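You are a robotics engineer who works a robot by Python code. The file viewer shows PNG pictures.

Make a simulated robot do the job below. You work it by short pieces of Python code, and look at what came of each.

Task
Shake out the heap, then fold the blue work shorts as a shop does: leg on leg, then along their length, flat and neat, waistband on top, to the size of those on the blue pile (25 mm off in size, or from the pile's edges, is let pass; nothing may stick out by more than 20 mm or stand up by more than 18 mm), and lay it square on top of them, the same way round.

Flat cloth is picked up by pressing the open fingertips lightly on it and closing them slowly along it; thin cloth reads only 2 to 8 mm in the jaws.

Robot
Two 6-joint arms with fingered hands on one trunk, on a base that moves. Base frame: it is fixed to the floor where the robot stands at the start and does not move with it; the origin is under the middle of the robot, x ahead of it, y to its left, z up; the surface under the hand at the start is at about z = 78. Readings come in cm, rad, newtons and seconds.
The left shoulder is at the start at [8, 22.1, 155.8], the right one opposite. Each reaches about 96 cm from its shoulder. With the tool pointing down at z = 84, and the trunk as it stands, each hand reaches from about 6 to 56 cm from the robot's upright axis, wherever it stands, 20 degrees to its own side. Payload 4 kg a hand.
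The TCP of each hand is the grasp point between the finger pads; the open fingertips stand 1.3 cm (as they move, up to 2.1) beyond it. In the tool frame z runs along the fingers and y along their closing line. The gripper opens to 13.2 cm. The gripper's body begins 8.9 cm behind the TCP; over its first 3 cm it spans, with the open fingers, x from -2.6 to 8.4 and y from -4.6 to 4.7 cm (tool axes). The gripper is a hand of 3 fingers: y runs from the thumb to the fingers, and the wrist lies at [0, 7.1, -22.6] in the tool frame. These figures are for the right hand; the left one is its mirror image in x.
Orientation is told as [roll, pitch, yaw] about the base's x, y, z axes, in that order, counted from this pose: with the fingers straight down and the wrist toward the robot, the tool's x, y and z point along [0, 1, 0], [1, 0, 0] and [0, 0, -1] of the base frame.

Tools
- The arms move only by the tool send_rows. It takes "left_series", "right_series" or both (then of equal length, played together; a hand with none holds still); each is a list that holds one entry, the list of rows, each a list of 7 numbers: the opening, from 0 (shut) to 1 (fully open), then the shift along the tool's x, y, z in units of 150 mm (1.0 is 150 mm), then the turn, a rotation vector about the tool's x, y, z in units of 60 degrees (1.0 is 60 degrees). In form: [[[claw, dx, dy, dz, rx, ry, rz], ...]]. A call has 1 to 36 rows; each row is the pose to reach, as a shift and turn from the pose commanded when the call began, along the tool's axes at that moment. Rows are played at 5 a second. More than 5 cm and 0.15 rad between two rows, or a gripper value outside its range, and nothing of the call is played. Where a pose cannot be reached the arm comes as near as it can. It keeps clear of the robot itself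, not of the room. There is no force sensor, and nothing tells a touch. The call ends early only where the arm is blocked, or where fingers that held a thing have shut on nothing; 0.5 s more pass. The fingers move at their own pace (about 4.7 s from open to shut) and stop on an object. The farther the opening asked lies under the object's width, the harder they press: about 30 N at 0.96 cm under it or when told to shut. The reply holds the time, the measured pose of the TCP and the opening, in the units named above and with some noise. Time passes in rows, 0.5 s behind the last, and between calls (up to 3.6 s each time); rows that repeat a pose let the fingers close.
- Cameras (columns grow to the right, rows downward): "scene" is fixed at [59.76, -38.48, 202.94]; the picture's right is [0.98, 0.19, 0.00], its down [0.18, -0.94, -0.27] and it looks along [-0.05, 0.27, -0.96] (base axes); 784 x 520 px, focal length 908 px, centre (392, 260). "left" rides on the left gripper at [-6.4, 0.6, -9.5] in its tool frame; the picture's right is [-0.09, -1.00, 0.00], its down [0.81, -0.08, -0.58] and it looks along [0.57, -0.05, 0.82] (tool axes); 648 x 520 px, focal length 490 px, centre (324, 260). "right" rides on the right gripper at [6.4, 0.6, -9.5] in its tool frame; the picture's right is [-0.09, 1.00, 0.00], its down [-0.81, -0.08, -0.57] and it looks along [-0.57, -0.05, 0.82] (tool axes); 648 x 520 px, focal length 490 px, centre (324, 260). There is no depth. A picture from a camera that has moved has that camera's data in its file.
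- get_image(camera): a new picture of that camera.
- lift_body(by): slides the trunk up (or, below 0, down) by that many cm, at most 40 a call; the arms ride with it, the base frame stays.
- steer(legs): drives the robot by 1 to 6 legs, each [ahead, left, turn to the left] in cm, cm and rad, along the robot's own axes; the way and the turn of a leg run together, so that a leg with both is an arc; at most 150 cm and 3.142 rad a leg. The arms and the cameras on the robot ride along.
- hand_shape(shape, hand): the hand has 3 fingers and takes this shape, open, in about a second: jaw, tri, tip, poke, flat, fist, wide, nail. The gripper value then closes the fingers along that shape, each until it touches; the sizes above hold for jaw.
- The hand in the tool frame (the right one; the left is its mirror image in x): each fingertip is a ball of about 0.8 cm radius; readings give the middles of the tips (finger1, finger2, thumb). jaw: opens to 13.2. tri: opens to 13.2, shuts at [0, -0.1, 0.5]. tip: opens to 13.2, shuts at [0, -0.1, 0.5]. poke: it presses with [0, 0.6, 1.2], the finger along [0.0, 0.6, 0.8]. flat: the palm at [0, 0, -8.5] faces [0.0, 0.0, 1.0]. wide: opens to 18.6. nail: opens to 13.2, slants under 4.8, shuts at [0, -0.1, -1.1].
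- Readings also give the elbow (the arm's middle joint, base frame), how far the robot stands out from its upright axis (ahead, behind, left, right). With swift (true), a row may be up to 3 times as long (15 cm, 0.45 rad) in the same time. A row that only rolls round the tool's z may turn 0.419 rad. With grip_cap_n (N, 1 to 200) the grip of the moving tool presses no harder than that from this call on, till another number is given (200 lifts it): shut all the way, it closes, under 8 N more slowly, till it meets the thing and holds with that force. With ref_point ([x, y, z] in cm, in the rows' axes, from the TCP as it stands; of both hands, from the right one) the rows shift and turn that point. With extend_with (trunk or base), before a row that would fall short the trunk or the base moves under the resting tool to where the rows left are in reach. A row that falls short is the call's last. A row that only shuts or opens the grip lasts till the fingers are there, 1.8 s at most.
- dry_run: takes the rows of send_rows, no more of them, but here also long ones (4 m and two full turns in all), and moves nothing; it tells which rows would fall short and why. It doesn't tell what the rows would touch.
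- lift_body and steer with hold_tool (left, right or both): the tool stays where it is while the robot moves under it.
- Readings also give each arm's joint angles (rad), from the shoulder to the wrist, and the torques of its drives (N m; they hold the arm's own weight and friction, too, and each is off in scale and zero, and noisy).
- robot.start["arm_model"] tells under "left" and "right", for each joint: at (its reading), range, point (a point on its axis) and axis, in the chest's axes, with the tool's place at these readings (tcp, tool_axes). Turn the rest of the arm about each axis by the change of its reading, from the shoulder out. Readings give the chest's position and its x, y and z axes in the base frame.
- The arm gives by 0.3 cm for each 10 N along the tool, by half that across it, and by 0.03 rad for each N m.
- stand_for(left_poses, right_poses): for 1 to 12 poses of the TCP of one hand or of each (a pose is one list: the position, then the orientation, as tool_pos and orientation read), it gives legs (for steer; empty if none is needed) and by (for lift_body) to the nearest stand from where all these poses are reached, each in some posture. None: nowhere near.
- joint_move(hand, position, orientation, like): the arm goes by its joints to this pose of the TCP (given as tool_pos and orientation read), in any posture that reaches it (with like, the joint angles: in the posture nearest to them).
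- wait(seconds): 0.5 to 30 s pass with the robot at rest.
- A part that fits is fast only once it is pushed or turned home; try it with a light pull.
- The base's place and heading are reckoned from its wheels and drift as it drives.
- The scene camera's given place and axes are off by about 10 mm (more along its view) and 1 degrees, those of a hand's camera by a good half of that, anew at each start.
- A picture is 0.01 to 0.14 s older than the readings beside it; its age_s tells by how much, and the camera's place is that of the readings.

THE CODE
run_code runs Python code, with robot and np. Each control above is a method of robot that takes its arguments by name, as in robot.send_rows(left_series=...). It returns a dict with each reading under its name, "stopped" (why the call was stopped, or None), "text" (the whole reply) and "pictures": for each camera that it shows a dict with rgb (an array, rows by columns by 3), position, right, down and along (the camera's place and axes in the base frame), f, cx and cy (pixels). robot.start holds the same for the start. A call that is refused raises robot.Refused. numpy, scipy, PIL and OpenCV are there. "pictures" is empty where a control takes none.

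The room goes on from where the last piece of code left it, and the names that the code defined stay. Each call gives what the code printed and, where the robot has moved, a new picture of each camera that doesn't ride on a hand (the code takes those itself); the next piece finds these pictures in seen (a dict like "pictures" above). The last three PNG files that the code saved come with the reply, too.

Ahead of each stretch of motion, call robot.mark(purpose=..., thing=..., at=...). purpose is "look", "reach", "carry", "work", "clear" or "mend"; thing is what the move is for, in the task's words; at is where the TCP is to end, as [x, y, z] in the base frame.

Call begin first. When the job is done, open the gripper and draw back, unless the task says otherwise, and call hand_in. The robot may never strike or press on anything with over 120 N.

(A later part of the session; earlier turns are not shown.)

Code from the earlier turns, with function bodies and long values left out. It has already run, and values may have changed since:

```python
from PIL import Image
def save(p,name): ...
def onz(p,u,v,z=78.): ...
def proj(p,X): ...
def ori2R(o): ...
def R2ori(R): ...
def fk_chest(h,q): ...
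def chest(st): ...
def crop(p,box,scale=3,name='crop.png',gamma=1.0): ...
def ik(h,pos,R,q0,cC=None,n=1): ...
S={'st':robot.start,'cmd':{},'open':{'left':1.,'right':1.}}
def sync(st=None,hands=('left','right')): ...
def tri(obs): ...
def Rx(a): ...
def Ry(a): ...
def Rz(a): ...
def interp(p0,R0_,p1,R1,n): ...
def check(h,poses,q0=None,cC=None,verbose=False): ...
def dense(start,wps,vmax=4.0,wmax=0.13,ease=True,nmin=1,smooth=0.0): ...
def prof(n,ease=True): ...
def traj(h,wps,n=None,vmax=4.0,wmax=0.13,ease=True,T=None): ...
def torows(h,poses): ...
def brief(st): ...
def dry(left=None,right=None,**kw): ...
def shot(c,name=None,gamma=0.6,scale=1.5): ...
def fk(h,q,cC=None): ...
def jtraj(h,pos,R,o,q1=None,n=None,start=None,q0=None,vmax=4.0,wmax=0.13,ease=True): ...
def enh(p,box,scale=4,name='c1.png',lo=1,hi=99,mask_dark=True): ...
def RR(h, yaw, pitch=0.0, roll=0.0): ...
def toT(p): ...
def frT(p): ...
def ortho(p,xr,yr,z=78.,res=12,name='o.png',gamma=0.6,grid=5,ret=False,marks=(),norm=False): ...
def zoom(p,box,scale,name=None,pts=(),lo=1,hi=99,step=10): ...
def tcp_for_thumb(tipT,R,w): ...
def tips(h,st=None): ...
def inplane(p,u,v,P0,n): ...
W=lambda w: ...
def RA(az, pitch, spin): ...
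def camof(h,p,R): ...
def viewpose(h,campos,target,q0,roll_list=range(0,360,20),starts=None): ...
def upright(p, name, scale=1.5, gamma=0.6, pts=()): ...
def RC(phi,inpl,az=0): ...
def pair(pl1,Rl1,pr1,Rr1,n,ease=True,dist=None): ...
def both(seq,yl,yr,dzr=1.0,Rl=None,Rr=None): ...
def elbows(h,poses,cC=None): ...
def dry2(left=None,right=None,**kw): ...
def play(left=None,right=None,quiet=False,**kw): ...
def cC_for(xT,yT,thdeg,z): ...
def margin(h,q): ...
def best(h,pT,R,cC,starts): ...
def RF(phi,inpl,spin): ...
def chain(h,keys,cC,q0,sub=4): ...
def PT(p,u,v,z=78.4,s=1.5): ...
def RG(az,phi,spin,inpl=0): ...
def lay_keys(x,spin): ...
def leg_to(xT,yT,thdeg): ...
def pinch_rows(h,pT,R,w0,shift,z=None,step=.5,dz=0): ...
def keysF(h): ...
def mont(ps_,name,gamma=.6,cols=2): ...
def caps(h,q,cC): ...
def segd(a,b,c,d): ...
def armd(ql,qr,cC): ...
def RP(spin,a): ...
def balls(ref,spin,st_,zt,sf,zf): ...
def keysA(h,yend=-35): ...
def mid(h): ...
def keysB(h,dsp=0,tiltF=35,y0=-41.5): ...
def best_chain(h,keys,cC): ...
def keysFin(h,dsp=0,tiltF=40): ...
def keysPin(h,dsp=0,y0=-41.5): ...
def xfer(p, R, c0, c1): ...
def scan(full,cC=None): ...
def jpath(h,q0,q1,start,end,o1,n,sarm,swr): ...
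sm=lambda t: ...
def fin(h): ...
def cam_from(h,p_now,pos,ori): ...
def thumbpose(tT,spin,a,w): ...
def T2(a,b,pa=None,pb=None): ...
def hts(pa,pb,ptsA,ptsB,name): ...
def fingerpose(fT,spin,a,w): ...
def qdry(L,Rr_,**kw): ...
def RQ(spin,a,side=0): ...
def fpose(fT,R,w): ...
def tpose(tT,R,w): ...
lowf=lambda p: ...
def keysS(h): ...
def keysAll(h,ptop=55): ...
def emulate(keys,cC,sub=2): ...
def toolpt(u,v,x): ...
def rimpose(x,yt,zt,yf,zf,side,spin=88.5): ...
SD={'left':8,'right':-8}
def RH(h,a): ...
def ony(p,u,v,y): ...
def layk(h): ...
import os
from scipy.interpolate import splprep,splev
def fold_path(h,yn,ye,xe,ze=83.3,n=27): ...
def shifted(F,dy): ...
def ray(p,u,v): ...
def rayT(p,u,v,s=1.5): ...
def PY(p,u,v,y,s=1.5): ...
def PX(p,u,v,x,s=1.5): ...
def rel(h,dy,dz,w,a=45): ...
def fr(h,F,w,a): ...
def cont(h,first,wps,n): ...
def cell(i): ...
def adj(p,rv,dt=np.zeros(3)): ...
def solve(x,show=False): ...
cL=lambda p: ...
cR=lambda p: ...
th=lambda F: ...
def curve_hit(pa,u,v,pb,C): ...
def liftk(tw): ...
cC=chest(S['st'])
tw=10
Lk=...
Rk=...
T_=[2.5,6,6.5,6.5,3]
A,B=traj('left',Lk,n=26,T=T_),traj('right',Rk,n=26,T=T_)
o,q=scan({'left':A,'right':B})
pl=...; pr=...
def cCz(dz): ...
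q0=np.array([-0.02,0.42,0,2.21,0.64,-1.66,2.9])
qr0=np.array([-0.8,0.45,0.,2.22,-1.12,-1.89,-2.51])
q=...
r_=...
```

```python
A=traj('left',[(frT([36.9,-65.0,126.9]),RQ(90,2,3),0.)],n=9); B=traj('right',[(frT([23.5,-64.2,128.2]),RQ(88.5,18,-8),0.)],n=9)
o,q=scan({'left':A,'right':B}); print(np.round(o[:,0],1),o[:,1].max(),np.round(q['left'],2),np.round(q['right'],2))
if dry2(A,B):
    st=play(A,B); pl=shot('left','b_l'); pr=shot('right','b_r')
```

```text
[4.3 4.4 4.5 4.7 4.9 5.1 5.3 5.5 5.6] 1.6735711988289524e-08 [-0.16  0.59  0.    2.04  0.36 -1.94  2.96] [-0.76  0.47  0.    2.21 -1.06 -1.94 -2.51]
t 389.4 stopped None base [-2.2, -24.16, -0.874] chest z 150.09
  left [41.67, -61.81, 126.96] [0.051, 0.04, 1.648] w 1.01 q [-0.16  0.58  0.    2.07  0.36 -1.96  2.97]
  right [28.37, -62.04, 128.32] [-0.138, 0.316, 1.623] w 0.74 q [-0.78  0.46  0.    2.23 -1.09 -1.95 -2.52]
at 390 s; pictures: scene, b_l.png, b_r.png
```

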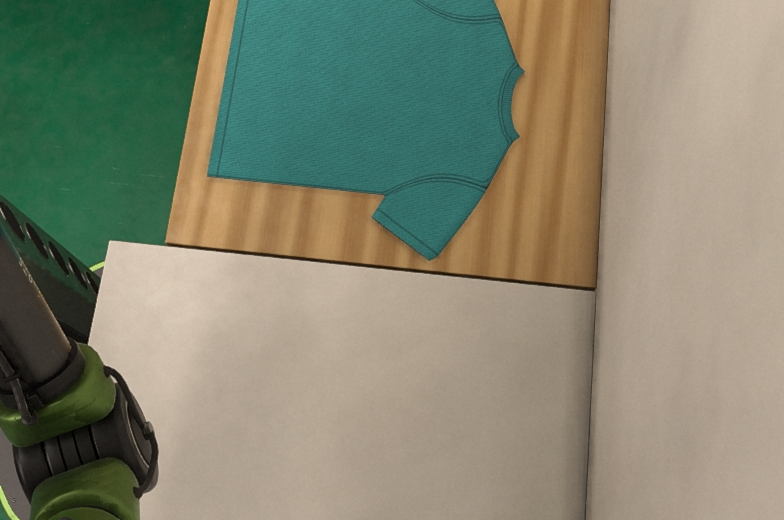

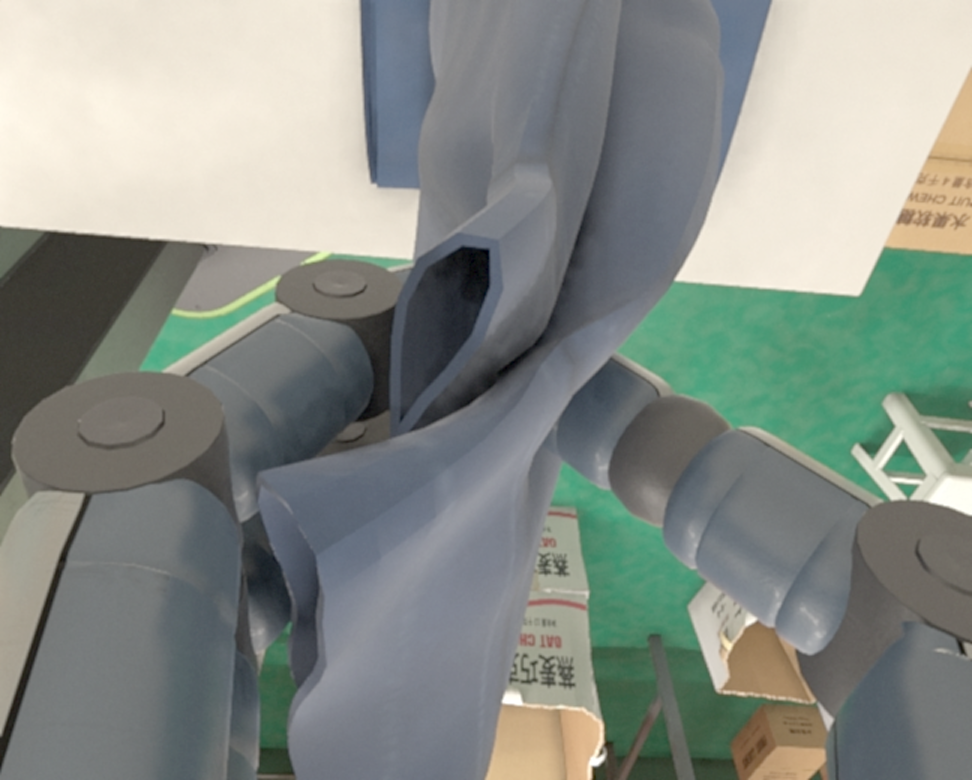

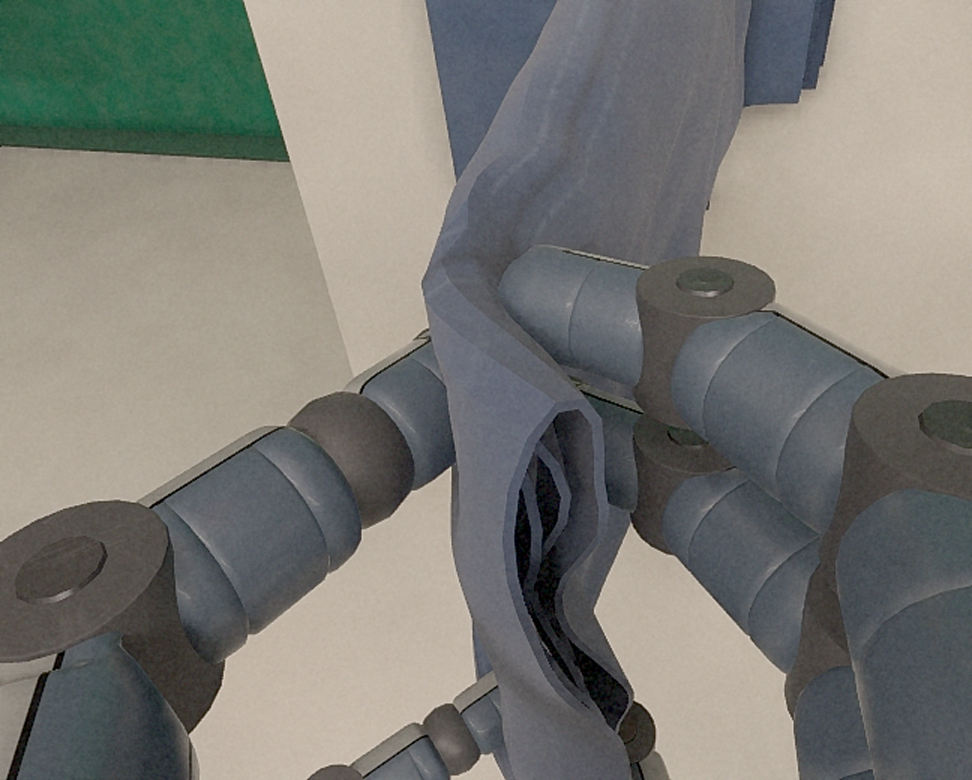

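```python
q=cL(pl); print(toT(q['position']))
for u,v in [(610,350),(660,300),(700,220),(720,130),(710,0)]:
    print('outer',(u,v),[np.round(PX(q,u,v,x),1).tolist() for x in (38.5,39.5,40.5,41.5)])
for u,v in [(548,165),(570,0),(607,100),(620,0)]:
    print('inner',(u,v),[np.round(PX(q,u,v,x),1).tolist() for x in (39.5,40.5,41.5,42.5)])
print('L pile near rim',PT(q,378,187,80.6),PT(q,371,182,79),'rim',PT(q,374,0,80.6),'nose',PT(q,770,0,80.6),PT(q,722,180,80.6))
for u,v in [(432,20),(420,150),(415,260)]: print('L silh',[np.round(PX(q,u,v,x),1).tolist() for x in (22,26,30)])
q=cR(pr); print(toT(q['position']))
print('R pile far rim',PT(q,799,103,80.6),PT(q,816,88,79.3),'rim',PT(q,815,0,80.6),'nose',PT(q,426,0,80.6),PT(q,457,180,80.6),'hem',PT(q,708,208,78.6))
for u,v in [(750,0),(744,105),(712,180),(700,250),(630,520),(597,610)]: print('R silh',[np.round(PX(q,u,v,x),1).tolist() for x in (30,36,42,47)])
for u,v in [(473,620),(480,675)]: print('R outer',[np.round(PX(q,u,v,x),1).tolist() for x in (38,40,42)])
```

```text
[ 43.58 -63.56 136.19]
outer (610, 350) [[38.5, -65.7, 128.8], [39.5, -65.3, 130.3], [40.5, -64.9, 131.7], [41.5, -64.4, 133.2]]
outer (660, 300) [[38.5, -66.6, 127.5], [39.5, -66.0, 129.2], [40.5, -65.4, 130.9], [41.5, -64.8, 132.6]]
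outer (700, 220) [[38.5, -67.8, 124.8], [39.5, -67.0, 127.0], [40.5, -66.2, 129.3], [41.5, -65.3, 131.5]]
outer (720, 130) [[38.5, -69.5, 120.0], [39.5, -68.3, 123.2], [40.5, -67.2, 126.3], [41.5, -66.0, 129.5]]
outer (710, 0) [[38.5, -73.4, 104.1], [39.5, -71.5, 110.4], [40.5, -69.5, 116.7], [41.5, -67.6, 123.1]]
inner (548, 165) [[39.5, -65.0, 125.5], [40.5, -64.7, 128.1], [41.5, -64.3, 130.7], [42.5, -64.0, 133.4]]
inner (570, 0) [[39.5, -66.8, 112.7], [40.5, -66.0, 118.5], [41.5, -65.2, 124.2], [42.5, -64.4, 130.0]]
inner (607, 100) [[39.5, -66.5, 122.0], [40.5, -65.8, 125.5], [41.5, -65.0, 128.9], [42.5, -64.3, 132.4]]
inner (620, 0) [[39.5, -68.3, 111.9], [40.5, -67.2, 117.9], [41.5, -66.0, 123.8], [42.5, -64.8, 129.8]]
L pile near rim [ 19.45 -58.14  80.6 ] [ 19.13 -57.43  79.  ] rim [ 32.74 -57.86  80.6 ] nose [ 35.14 -84.74  80.6 ] [ 22.34 -85.19  80.6 ]
L silh [[22.0, -60.4, 33.9], [26.0, -61.0, 52.8], [30.0, -61.6, 71.8]]
L silh [[22.0, -61.3, 78.7], [26.0, -61.7, 89.4], [30.0, -62.1, 100.0]]
L silh [[22.0, -61.9, 96.7], [26.0, -62.2, 104.0], [30.0, -62.5, 111.3]]
[ 16.13 -60.97 136.26]
R pile far rim [ 38.01 -58.09  80.6 ] [ 37.45 -57.08  79.3 ] rim [ 31.36 -58.2   80.6 ] nose [ 30.55 -85.28  80.6 ] [ 45.02 -84.92  80.6 ] hem [ 47.6  -63.64  78.6 ]
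R silh [[30.0, -62.1, 85.2], [36.0, -62.6, 63.1], [42.0, -63.1, 41.0], [47.0, -63.5, 22.5]]
R silh [[30.0, -61.5, 101.3], [36.0, -61.7, 86.1], [42.0, -61.9, 71.0], [47.0, -62.1, 58.4]]
R silh [[30.0, -62.2, 108.6], [36.0, -62.7, 96.7], [42.0, -63.3, 84.7], [47.0, -63.7, 74.8]]
R silh [[30.0, -62.1, 113.8], [36.0, -62.6, 104.0], [42.0, -63.2, 94.3], [47.0, -63.6, 86.2]]
R silh [[30.0, -62.5, 125.6], [36.0, -63.2, 120.9], [42.0, -63.8, 116.3], [47.0, -64.4, 112.5]]
R silh [[30.0, -62.8, 128.0], [36.0, -63.6, 124.5], [42.0, -64.3, 120.9], [47.0, -65.0, 118.0]]
R outer [[38.0, -67.7, 124.6], [40.0, -68.3, 123.6], [42.0, -69.0, 122.5]]
R outer [[38.0, -66.9, 126.4], [40.0, -67.4, 125.5], [42.0, -68.0, 124.6]]
at 390 s; pictures: none, as the robot has not moved
```

```python
Lk=[(frT([37.3,-65.9,123.4]),RQ(90,-5,3),0.),(frT([37.25,-71.6,122.2]),RQ(90,-12,3),0.),(frT([37.0,-76.6,117.8]),RQ(90,-12,4),0.),(frT([36.3,-86.0,107.0]),RQ(89.5,-3,6),0.)]
Rk=[(frT([23.4,-65.3,124.7]),RQ(88.5,13,-8),0.),(frT([23.3,-71.1,123.5]),RQ(88.5,5,-8),0.),(frT([23.05,-76.1,119.1]),RQ(88.5,0,-8),0.),(frT([22.4,-85.7,108.2]),RQ(88.5,0,-8),0.)]
A=traj('left',Lk,n=22,T=[3,4,4,8.5]); B=traj('right',Rk,n=22,T=[3,4,4,8.5])
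o,q=scan({'left':A,'right':B}); print(np.round(o[:,0],1),np.round(o[:,1],2),np.round(q['left'],2),np.round(q['right'],2))
if dry2(A,B):
    robot.mark(purpose='mend',thing='blue work shorts (lay the legs on the pile)',at=np.round(A[-1][0],1).tolist())
    st=play(A,B); pl=shot('left','b_l'); pr=shot('right','b_r')
    ortho(cL(pl),(14,56),(-92,-52),z=81.4,res=16,name='o1.png'); ortho(cR(pr),(14,56),(-92,-52),z=81.4,res=16,name='o2.png')
    Image.fromarray(np.hstack([np.array(Image.open('o1.png')),np.array(Image.open('o2.png'))])).save('o3.png'); os.remove('o1.png'); os.remove('o2.png')
```

```text
[5.6 5.6 5.6 5.7 5.7 5.7 5.7 5.8 5.9 6.1 6.3 6.3 6.3 6.3 6.3 6.3 6.4 6.4 6.4 6.5 6.5 6.5] [0. 0. 0. 0. 0. 0. 0. 0. 0. 0. 0. 0. 0. 0. 0. 0. 0. 0. 0. 0. 0. 0.] [-0.3   0.87  0.    0.83  0.3  -1.12  2.81] [-0.19  0.43  0.    1.63 -0.42 -1.48 -2.35]
t 395.7 stopped None base [-2.2, -24.16, -0.874] chest z 150.09
  left [42.68, -82.88, 107.06] [0.106, -0.058, 1.637] w 1.02 q [-0.31  0.85  0.    0.9   0.29 -1.16  2.83]
  right [28.99, -83.62, 108.25] [-0.14, -0.002, 1.625] w 0.75 q [-0.2   0.42  0.    1.66 -0.42 -1.49 -2.35]
at 396 s; pictures: scene, b_l.png, b_r.png, o3.png
```

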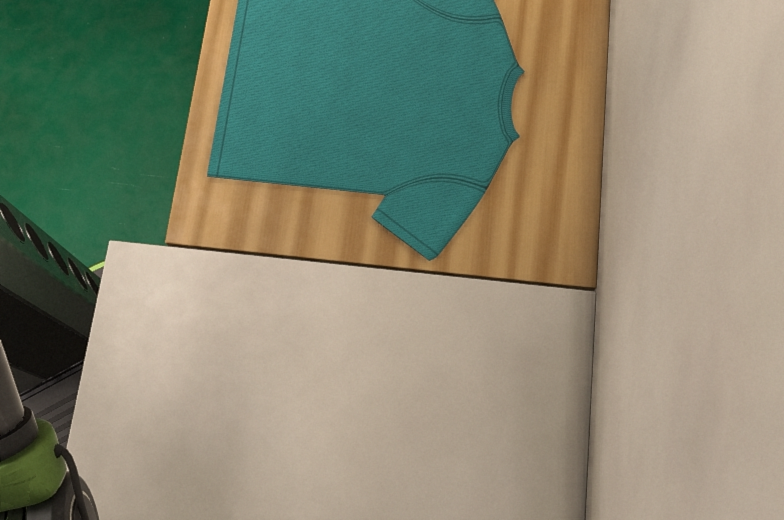

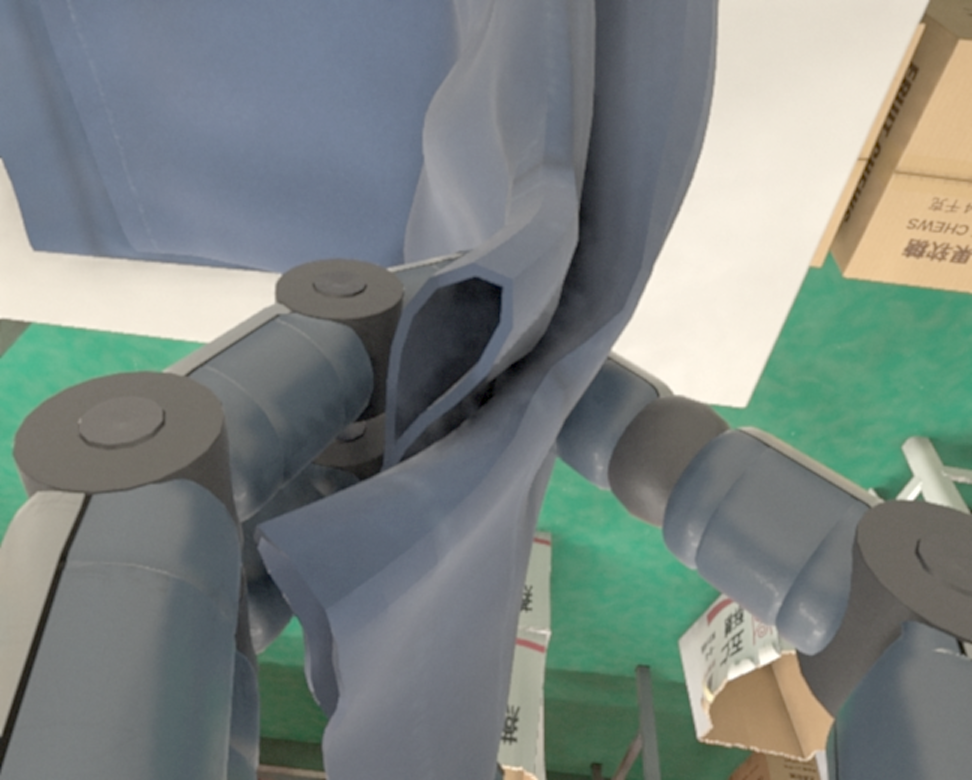

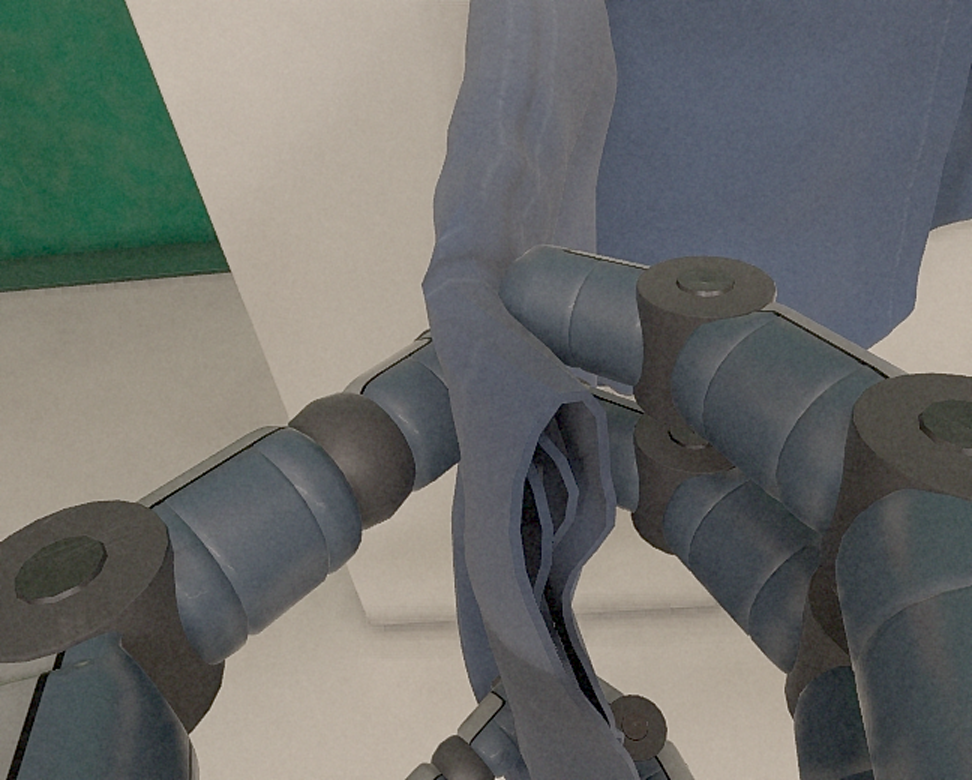

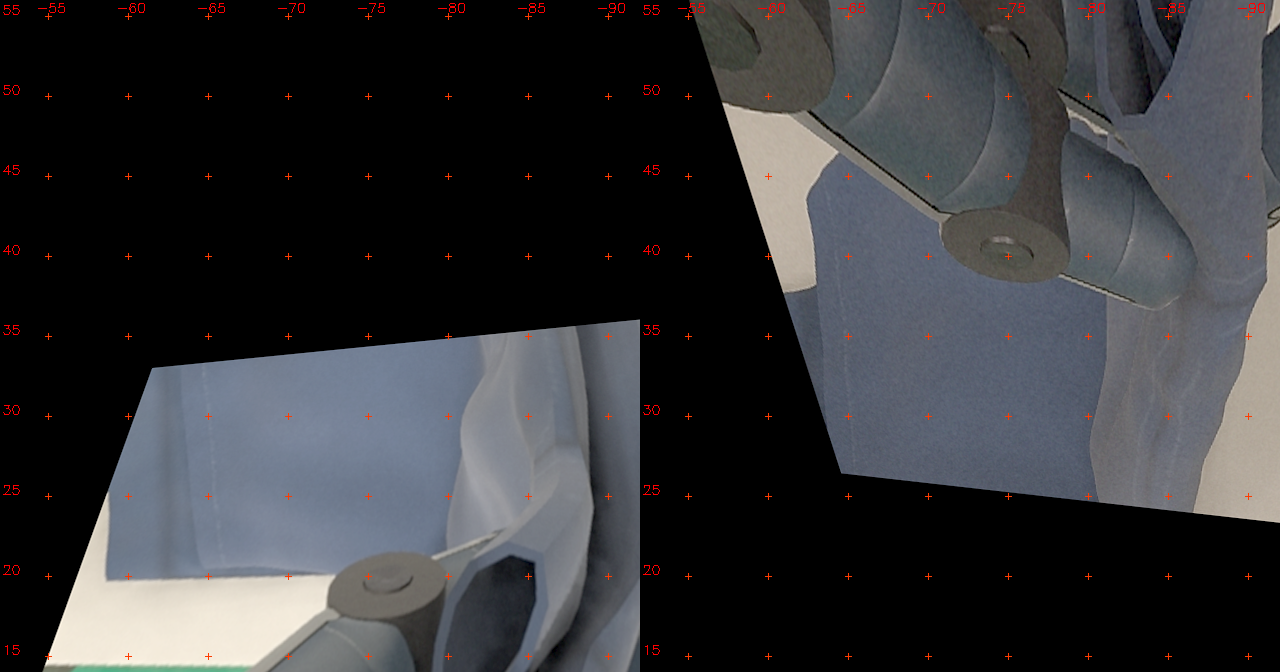

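```python
def fold2(h,yn,ye,xe,ze,ori0,n=24):
    p0=toT(S['cmd'][h][0]); L=ye-yn
    pts=[p0[1:]]
    for s_ in (.12,.3,.5,.7,.88,1.):
        pts.append([yn+L*s_,ze+(L-1)*(1-s_**1.3)**(1/1.3)])
    pts=np.array(pts); tck,u=splprep(pts.T,s=0.3,k=3)
    uu=np.linspace(0,1,400); c=np.array(splev(uu,tck)).T
    c+=np.outer(1-uu,pts[0]-c[0])+np.outer(uu,pts[-1]-c[-1])
    d=np.r_[0,np.cumsum(np.linalg.norm(np.diff(c,axis=0),axis=1))]; out=[]
    for t in np.clip(prof(n,True),0,1):
        y,z=[np.interp(t*d[-1],d,c[:,j]) for j in (0,1)]
        s_=sm(np.clip((t-.1)/.85,0,1)); o1=np.array([88.5,45,SD[h]]); o=np.array(ori0)+(o1-np.array(ori0))*s_
        out.append((frT(np.array([p0[0]+(xe-p0[0])*t,y,z])),RQ(*o),S['open'][h]))
    return out
FA=fold2('left',-84.8,-62.9,35.9,83.7,(89.5,-3,6)); FB=fold2('right',-85.3,-61.5,22.0,83.3,(88.5,0,-8))
for a_,b_ in list(zip(FA,FB))[::2]+[(FA[-1],FB[-1])]: print(np.round(toT(a_[0]),1),np.round(toT(b_[0]),1),round(np.linalg.norm(a_[0]-b_[0]),2))
o,q=scan({'left':FA,'right':FB}); print(np.round(o[:,0],1),o[:,1].max())
if dry2(FA,FB):
    robot.mark(purpose='work',thing='blue work shorts (fold along their length)',at=np.round(FA[-1][0],1).tolist())
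    st=play(FA[:18],FB[:18]); pl=shot('left','b_l'); pr=shot('right','b_r'); print(toT(S['cmd']['left'][0]),toT(S['cmd']['right'][0]))
```

```text
[ 36.3 -85.5 106.6] [ 22.4 -85.2 107.8] 13.95
[ 36.3 -83.4 105. ] [ 22.4 -83.  106. ] 13.95
[ 36.2 -81.1 103.2] [ 22.3 -80.5 104.1] 13.94
[ 36.2 -78.7 101.4] [ 22.3 -78.  102.2] 13.94
[ 36.2 -76.3  99.6] [ 22.3 -75.6 100.3] 13.94
[ 36.1 -74.   97.8] [ 22.2 -73.1  98.3] 13.94
[ 36.1 -71.7  95.8] [ 22.2 -70.8  96.2] 13.94
[ 36.  -69.6  93.8] [ 22.1 -68.5  94. ] 13.95
[ 36.  -67.6  91.6] [ 22.1 -66.4  91.7] 13.95
[ 36.  -65.8  89.2] [ 22.1 -64.5  89.1] 13.96
[ 35.9 -64.3  86.7] [ 22.  -62.9  86.4] 13.97
[ 35.9 -63.1  84.3] [ 22.  -61.7  83.9] 13.97
[ 35.9 -62.9  83.7] [ 22.  -61.5  83.3] 13.98
[6.5 6.5 6.5 6.5 6.5 6.5 6.6 6.6 6.6 6.6 6.7 6.7 6.8 6.7 6.5 6.2 6.  5.9 5.8 5.7 5.7 5.8 5.9 5.9] 4.815794614912712e-09
t 400.5 stopped None base [-2.2, -24.16, -0.874] chest z 150.09
  left [40.98, -63.58, 90.51] [0.136, 0.691, 1.63] w 1.02 q [ 0.   -0.04  0.    1.45  1.48 -0.73  1.63]
  right [27.21, -63.39, 90.57] [-0.143, 0.696, 1.621] w 0.75 q [-0.9  -0.    0.    1.41 -1.42 -1.4  -1.32]
[ 35.99 -66.69  90.4 ] [ 22.09 -65.45  90.42]
at 401 s; pictures: scene, b_l.png, b_r.png
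```

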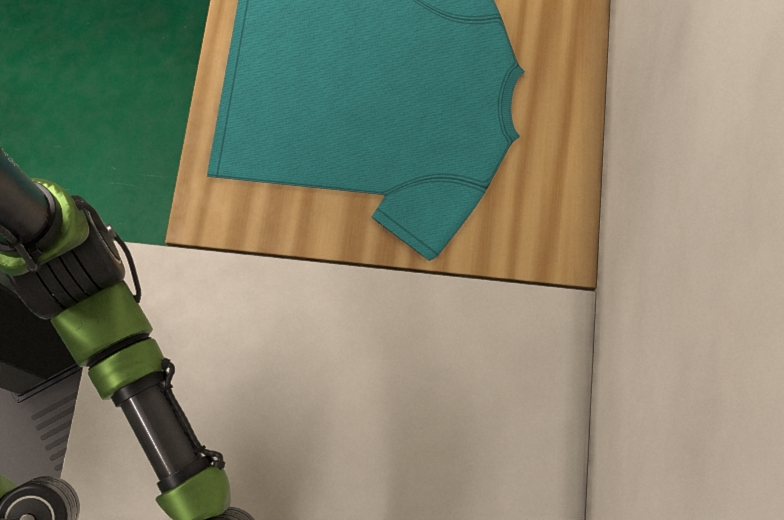

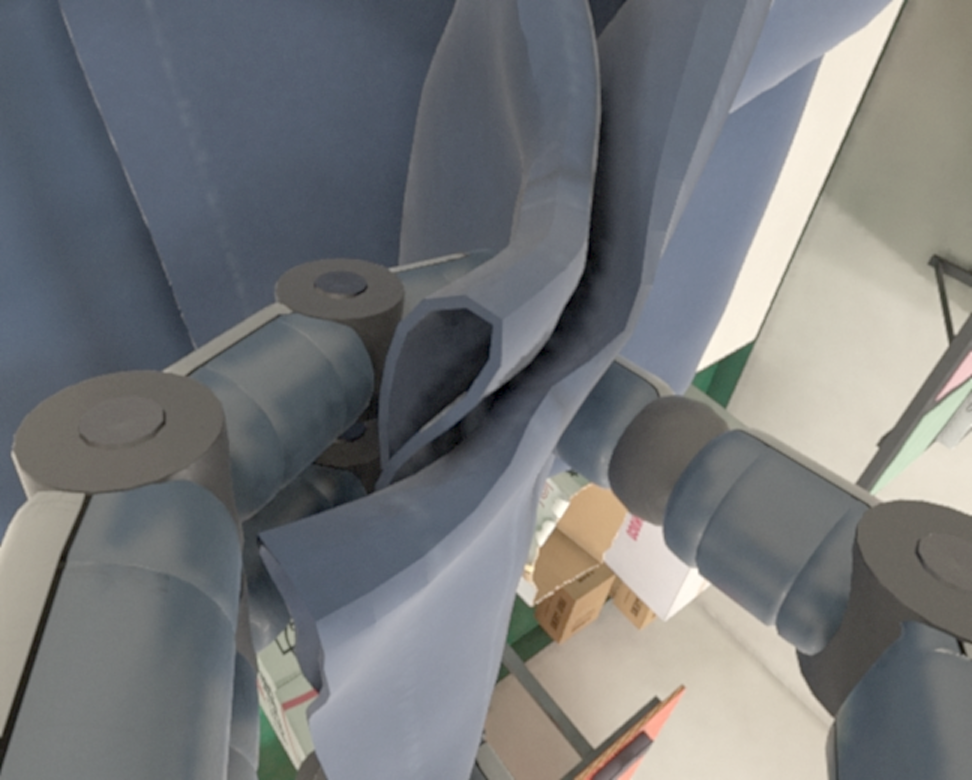

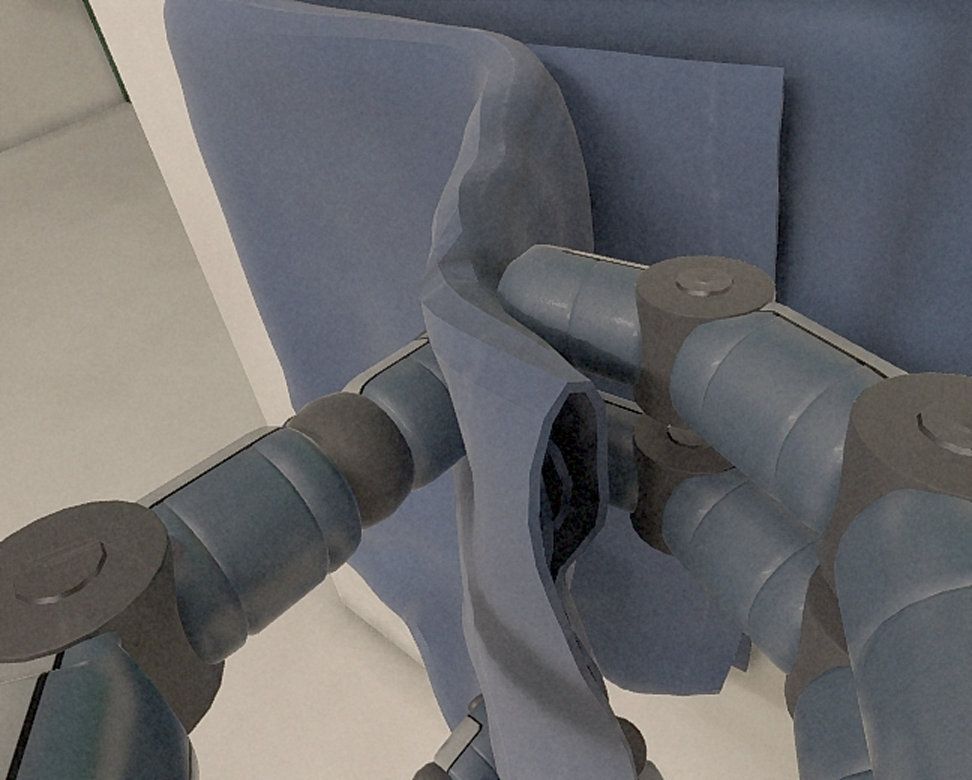

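```python
q=cR(pr); print(toT(q['position']))
for n_,(u,v,z) in {'nose near':(166,15,82.5),'nose':(215,200,82.5),'nose2':(290,400,82.5),'near edge':(340,8,82.5),'near edge2':(480,30,82.5),'hem corner':(783,68,81.3),'hem':(777,280,81.3),'hem far':(744,635,81.3),'hem far2':(720,693,81.3),'hem far2 low':(720,693,80.3),'far edge':(620,692,81.5),'pile corner':(747,670,78.7),'far nose':(400,615,84),'far nose2':(445,720,84)}.items(): print(n_,np.round(PT(q,u,v,z),1))
q=cL(pl)
for n_,(u,v,z) in {'nose':(823,57,82.5),'nose2':(750,240,82.5),'nose3':(690,385,82.5),'ear':(895,0,84),'crease':(730,112,84),'hem':(65,0,81.4),'hem2':(195,345,81.4)}.items(): print(n_,np.round(PT(q,u,v,z),1))
```

```text
[ 14.85 -59.51  96.79]
nose near [ 21.1 -87.1  82.5]
nose [ 28.7 -88.7  82.5]
nose2 [ 40.7 -88.8  82.5]
near edge [ 20.  -77.3  82.5]
near edge2 [ 20.1 -72.2  82.5]
hem corner [ 20.5 -65.2  81.3]
hem [ 25.4 -64.5  81.3]
hem far [ 40.7 -63.3  81.3]
hem far2 [ 45.8 -63.7  81.3]
hem far2 low [ 47.8 -64.   80.3]
far edge [ 51.1 -68.4  81.5]
pile corner [ 47.6 -63.5  78.7]
far nose [ 54.1 -82.3  84. ]
far nose2 [ 66.7 -81.   84. ]
nose [ 34.7 -87.9  82.5]
nose2 [ 27.  -87.6  82.5]
nose3 [ 18.6 -87.1  82.5]
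ear [ 37.  -88.3  84. ]
crease [ 34.7 -80.6  84. ]
hem [ 39.2 -63.5  81.4]
hem2 [ 31.  -64.1  81.4]
at 401 s; pictures: none, as the robot has not moved
```

```python
A=shifted(FA[18:],.5); B=shifted(FB[18:],.5)
st=play(A,B)
pl=shot('left','b_l'); pr=shot('right','b_r'); print(tips('left'),tips('right'))
```

```text
t 402.2 stopped None base [-2.2, -24.16, -0.874] chest z 150.09
  left [40.58, -59.3, 83.79] [0.136, 0.786, 1.625] w 1.02 q [ 0.1  -0.05  0.    1.19  1.84 -0.88  1.17]
  right [26.75, -59.05, 83.43] [-0.146, 0.792, 1.62] w 0.75 q [-1.05  0.12  0.    0.97 -1.5  -1.54 -0.99]
[[ 37.03 -62.08  82.9 ]
 [ 34.6  -61.69  83.05]
 [ 35.84 -62.66  84.26]] [[ 20.96 -60.65  82.38]
 [ 23.3  -60.47  82.65]
 [ 22.06 -61.49  83.79]]
at 402 s; pictures: scene, b_l.png, b_r.png
```

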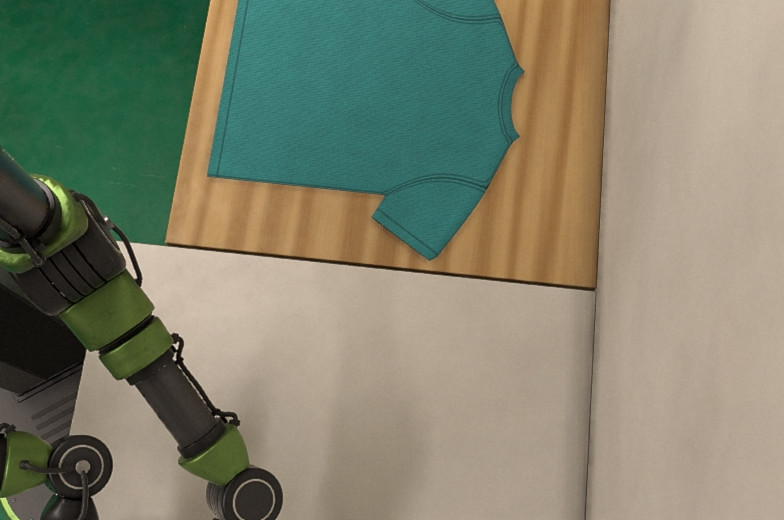

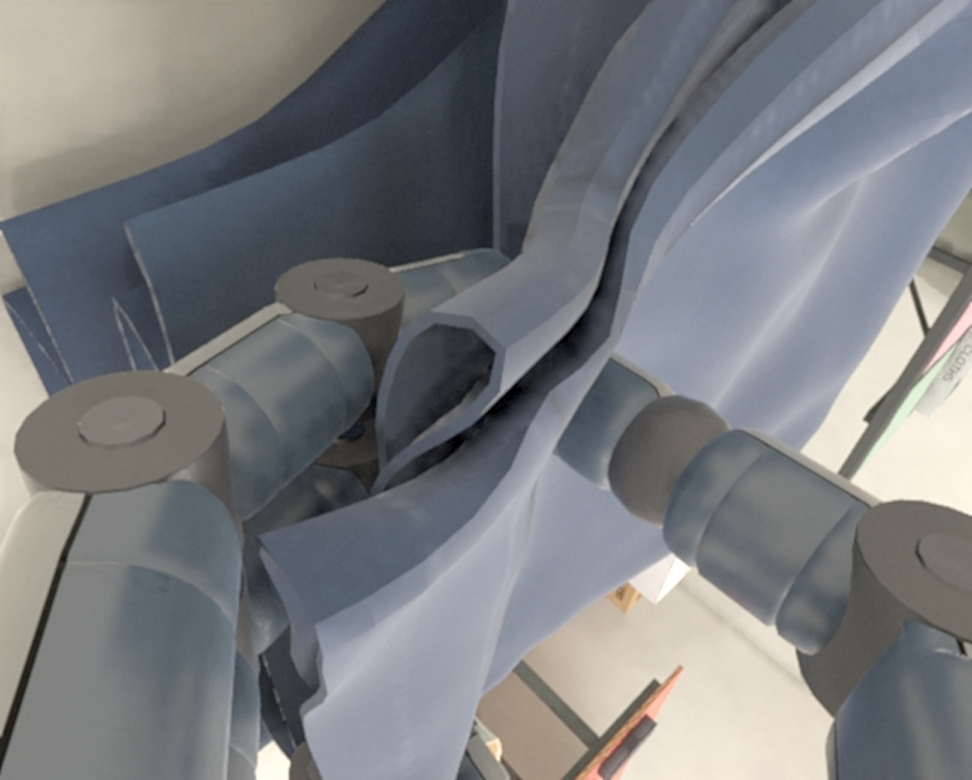

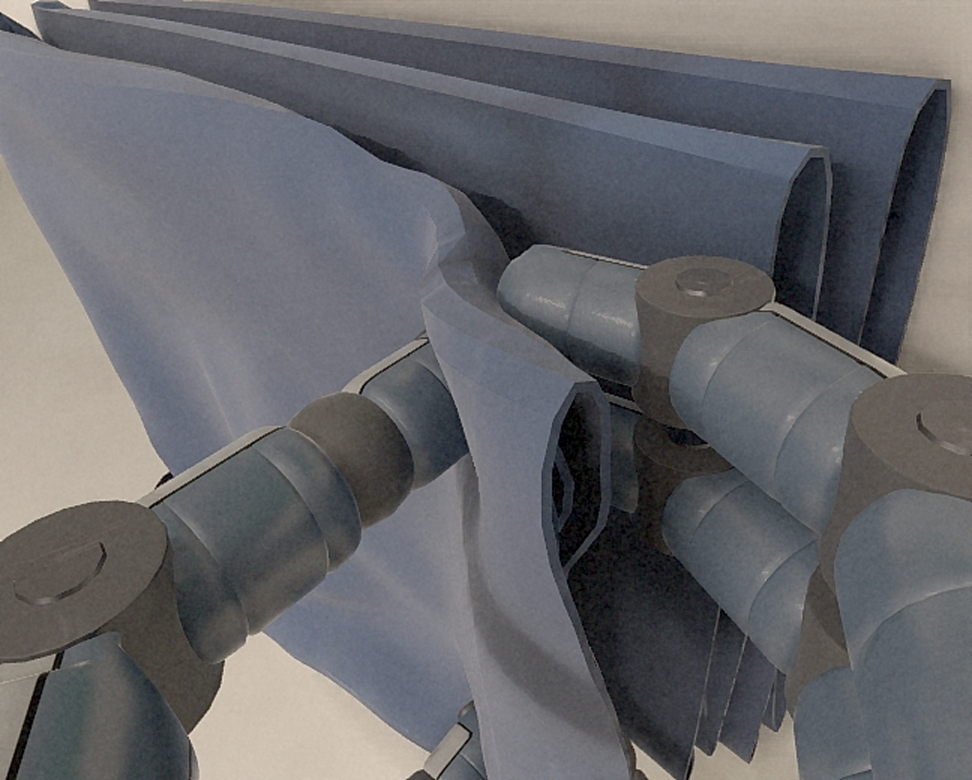

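```python
q=cR(pr); print(toT(q['position']))
print('pile nose',PT(q,34,10,80.6),PT(q,42,40,80.6),'pile rim',PT(q,793,178,80.6))
for n_,(u,v) in {'dark':(0,14),'dark2':(40,42),'corner':(0,33),'edge':(120,62),'edge2':(300,115),'silh':(0,155),'silh2':(80,300),'silh3':(160,460)}.items(): print(n_,[np.round(PT(q,u,v,z),1).tolist() for z in (81,82,83,84)])
zoom(pr,(0,0,160,110),6,'z1.png',step=20)
```

```text
[ 14.74 -54.56  89.07]
pile nose [ 20.4  -87.12  80.6 ] [ 21.53 -87.91  80.6 ] pile rim [ 19.24 -58.26  80.6 ]
dark [[20.8, -90.3, 81.0], [20.0, -85.9, 82.0], [19.3, -81.5, 83.0], [18.5, -77.0, 84.0]]
dark2 [[21.3, -86.7, 81.0], [20.5, -82.7, 82.0], [19.7, -78.7, 83.0], [18.9, -74.8, 84.0]]
corner [[21.7, -91.8, 81.0], [20.8, -87.2, 82.0], [19.9, -82.6, 83.0], [19.1, -78.0, 84.0]]
edge [[20.9, -79.3, 81.0], [20.1, -76.2, 82.0], [19.4, -73.1, 83.0], [18.6, -70.1, 84.0]]
edge2 [[20.5, -69.3, 81.0], [19.8, -67.5, 82.0], [19.1, -65.7, 83.0], [18.4, -63.8, 84.0]]
silh [[30.4, -106.6, 81.0], [28.5, -100.1, 82.0], [26.5, -93.7, 83.0], [24.6, -87.2, 84.0]]
silh2 [[41.4, -107.4, 81.0], [38.1, -100.9, 82.0], [34.8, -94.3, 83.0], [31.5, -87.8, 84.0]]
silh3 [[61.9, -113.0, 81.0], [56.0, -105.8, 82.0], [50.2, -98.5, 83.0], [44.4, -91.3, 84.0]]
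at 402 s; pictures: z1.png
```

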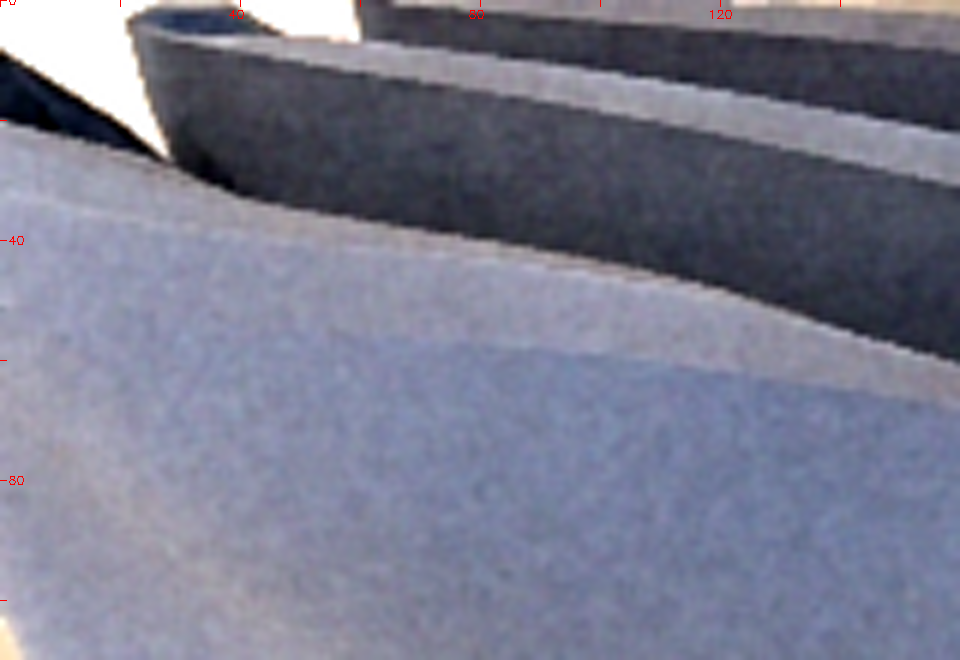

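```python
FL=tips('left')[:2].mean(0); FR=tips('right')[:2].mean(0); print(FL,FR)
A=[fr('left',FL+d,w,45) for d,w in [([0,0,-.1],.7),([0,.05,-.2],1.3),([0,.15,-.3],1.85),([.05,.3,-.45],2.4),([.15,.5,-.55],2.95),([.4,.9,-.65],3.5),([1.1,1.7,-.7],4.05),([2.1,2.7,-.7],4.6),([3.2,3.8,-.7],5.1),([4.3,4.9,-.65],5.6),([5.3,5.9,-.3],6.1),([6.2,6.6,.6],6.6)]]
B=[S['cmd']['right']+(0.,)]*8+[fr('right',FR+d,w,46) for d,w in [([0,0,0],.6),([0,.05,-.1],1.2),([0,.15,-.2],1.75),([0,.3,-.3],2.3),([0,.6,-.35],2.85),([0,1.3,-.35],3.4),([0,2.4,-.35],3.9),([0,3.6,-.35],4.4),([0,4.8,-.3],4.9),([0,5.7,.2],5.4),([0,6.2,1.3],5.9)]]
VL=(frT(np.array([50.,-72,103])),RQ(88.5,0,0),1.); VR=(frT(np.array([19.5,-72,103])),RQ(88.5,0,0),1.)
A=cont('left',A,[(frT(np.array([45.,-59,92])),RQ(88.5,35,7),.7),VL],n=23)
B=cont('right',B,[(frT(np.array([21.3,-57,92])),RQ(88.5,37,-7),.65),VR],n=16)
print(len(A),len(B))
o,q=scan({'left':A,'right':B}); print(np.round(o[:,0],1),o[:,1].max(),o[:,2].max())
if dry2(A,B):
    robot.mark(purpose='clear',thing='blue work shorts',at=np.round(B[-1][0],1).tolist())
    FA,FB=A,B
    st=play(A[:20],B[:20]); pl=shot('left','b_l'); pr=shot('right','b_r'); QL4,QR4=pl,pr
```

```text
[ 35.82 -61.88  82.98] [ 22.13 -60.56  82.52]
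35 35
[ 5.9  5.9  5.9  5.9  6.   6.2  6.7  7.5  8.1  8.9  9.4  9.8  9.7  9.3  8.8  8.2  7.8  7.3  6.5  6.1  5.3  4.5  4.2  4.8  5.6  6.5  7.5  8.6  9.7 10.8 11.9
 13.  14.1 15.  15.4] 1.930921260337829e-08 0.05735749021001617
t 407.1 stopped None base [-2.2, -24.16, -0.874] chest z 150.09
  left [50.19, -56.78, 93.45] [0.103, 0.534, 1.62] w 9.87 q [ 0.25  0.02  0.    1.56  1.17 -1.02  1.89]
  right [26.3, -54.69, 87.64] [-0.136, 0.78, 1.627] w 6.26 q [-1.16  0.06  0.    1.19 -1.45 -1.66 -1.14]
at 407 s; pictures: scene, b_l.png, b_r.png
```

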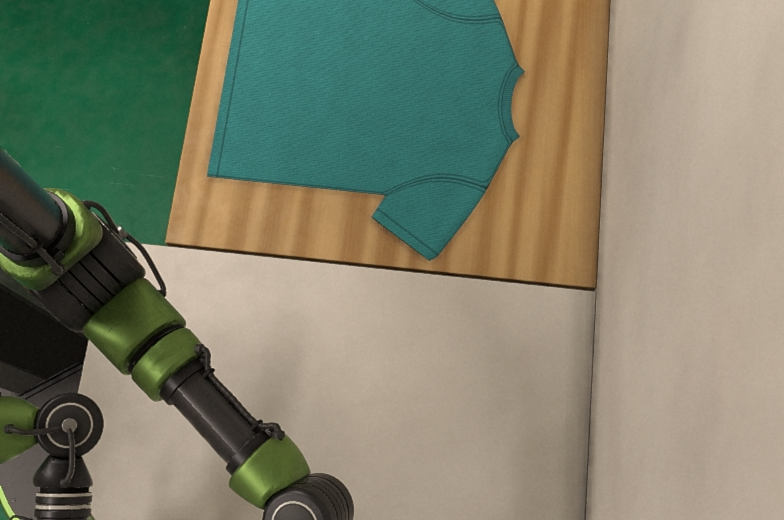

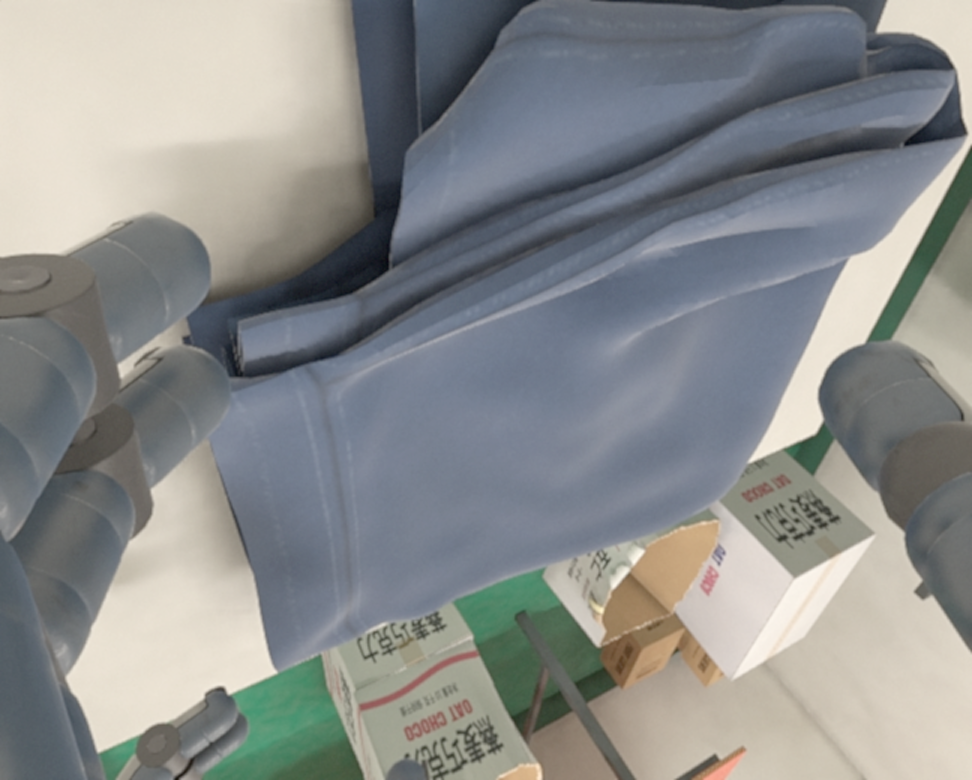

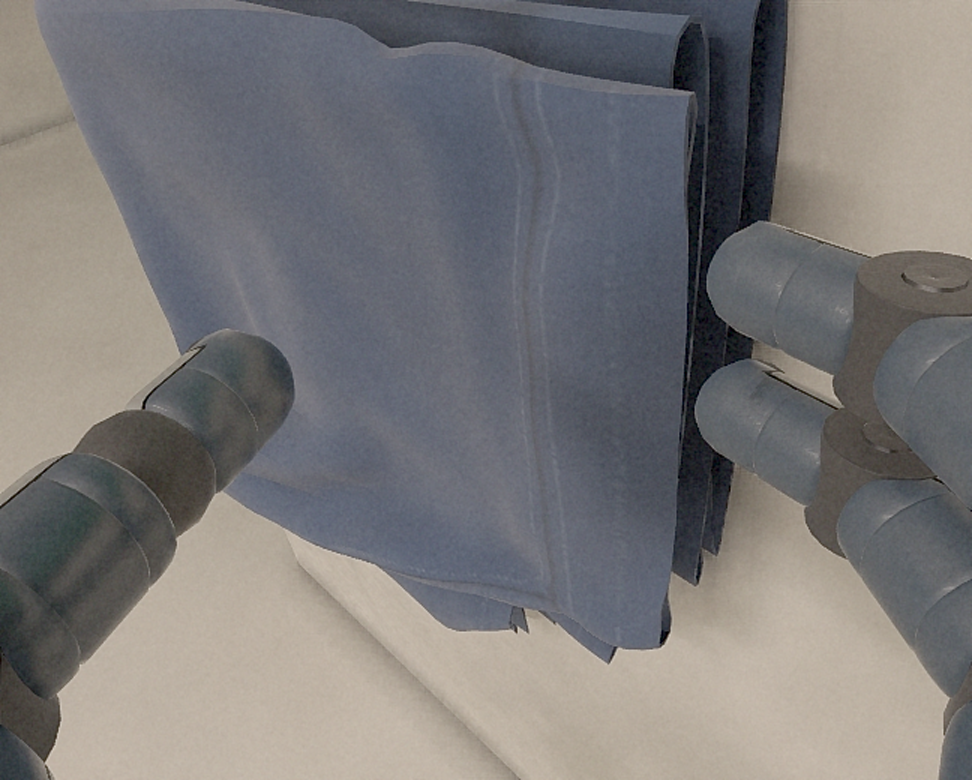

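```python
st=play(FA[20:],FB[20:]); pl=shot('left','c_l'); pr=shot('right','c_r'); QL5,QR5=pl,pr
ortho(cL(pl),(14,56),(-94,-52),z=82.8,res=16,name='o1.png'); ortho(cR(pr),(14,56),(-94,-52),z=82.8,res=16,name='o2.png')
Image.fromarray(np.hstack([np.array(Image.open('o1.png')),np.array(Image.open('o2.png'))])).save('o3.png'); os.remove('o1.png'); os.remove('o2.png')
```

```text
t 411.2 stopped None base [-2.2, -24.16, -0.874] chest z 150.09
  left [55.41, -67.81, 103.1] [-0.002, 0.002, 1.621] w 13.18 q [-0.02  0.53  0.    1.33  0.4  -1.28  2.52]
  right [25.02, -70.15, 103.09] [0.0, 0.002, 1.62] w 13.2 q [-0.44  0.18  0.    1.86 -0.61 -1.64 -2.23]
at 411 s; pictures: scene, c_l.png, c_r.png, o3.png
```

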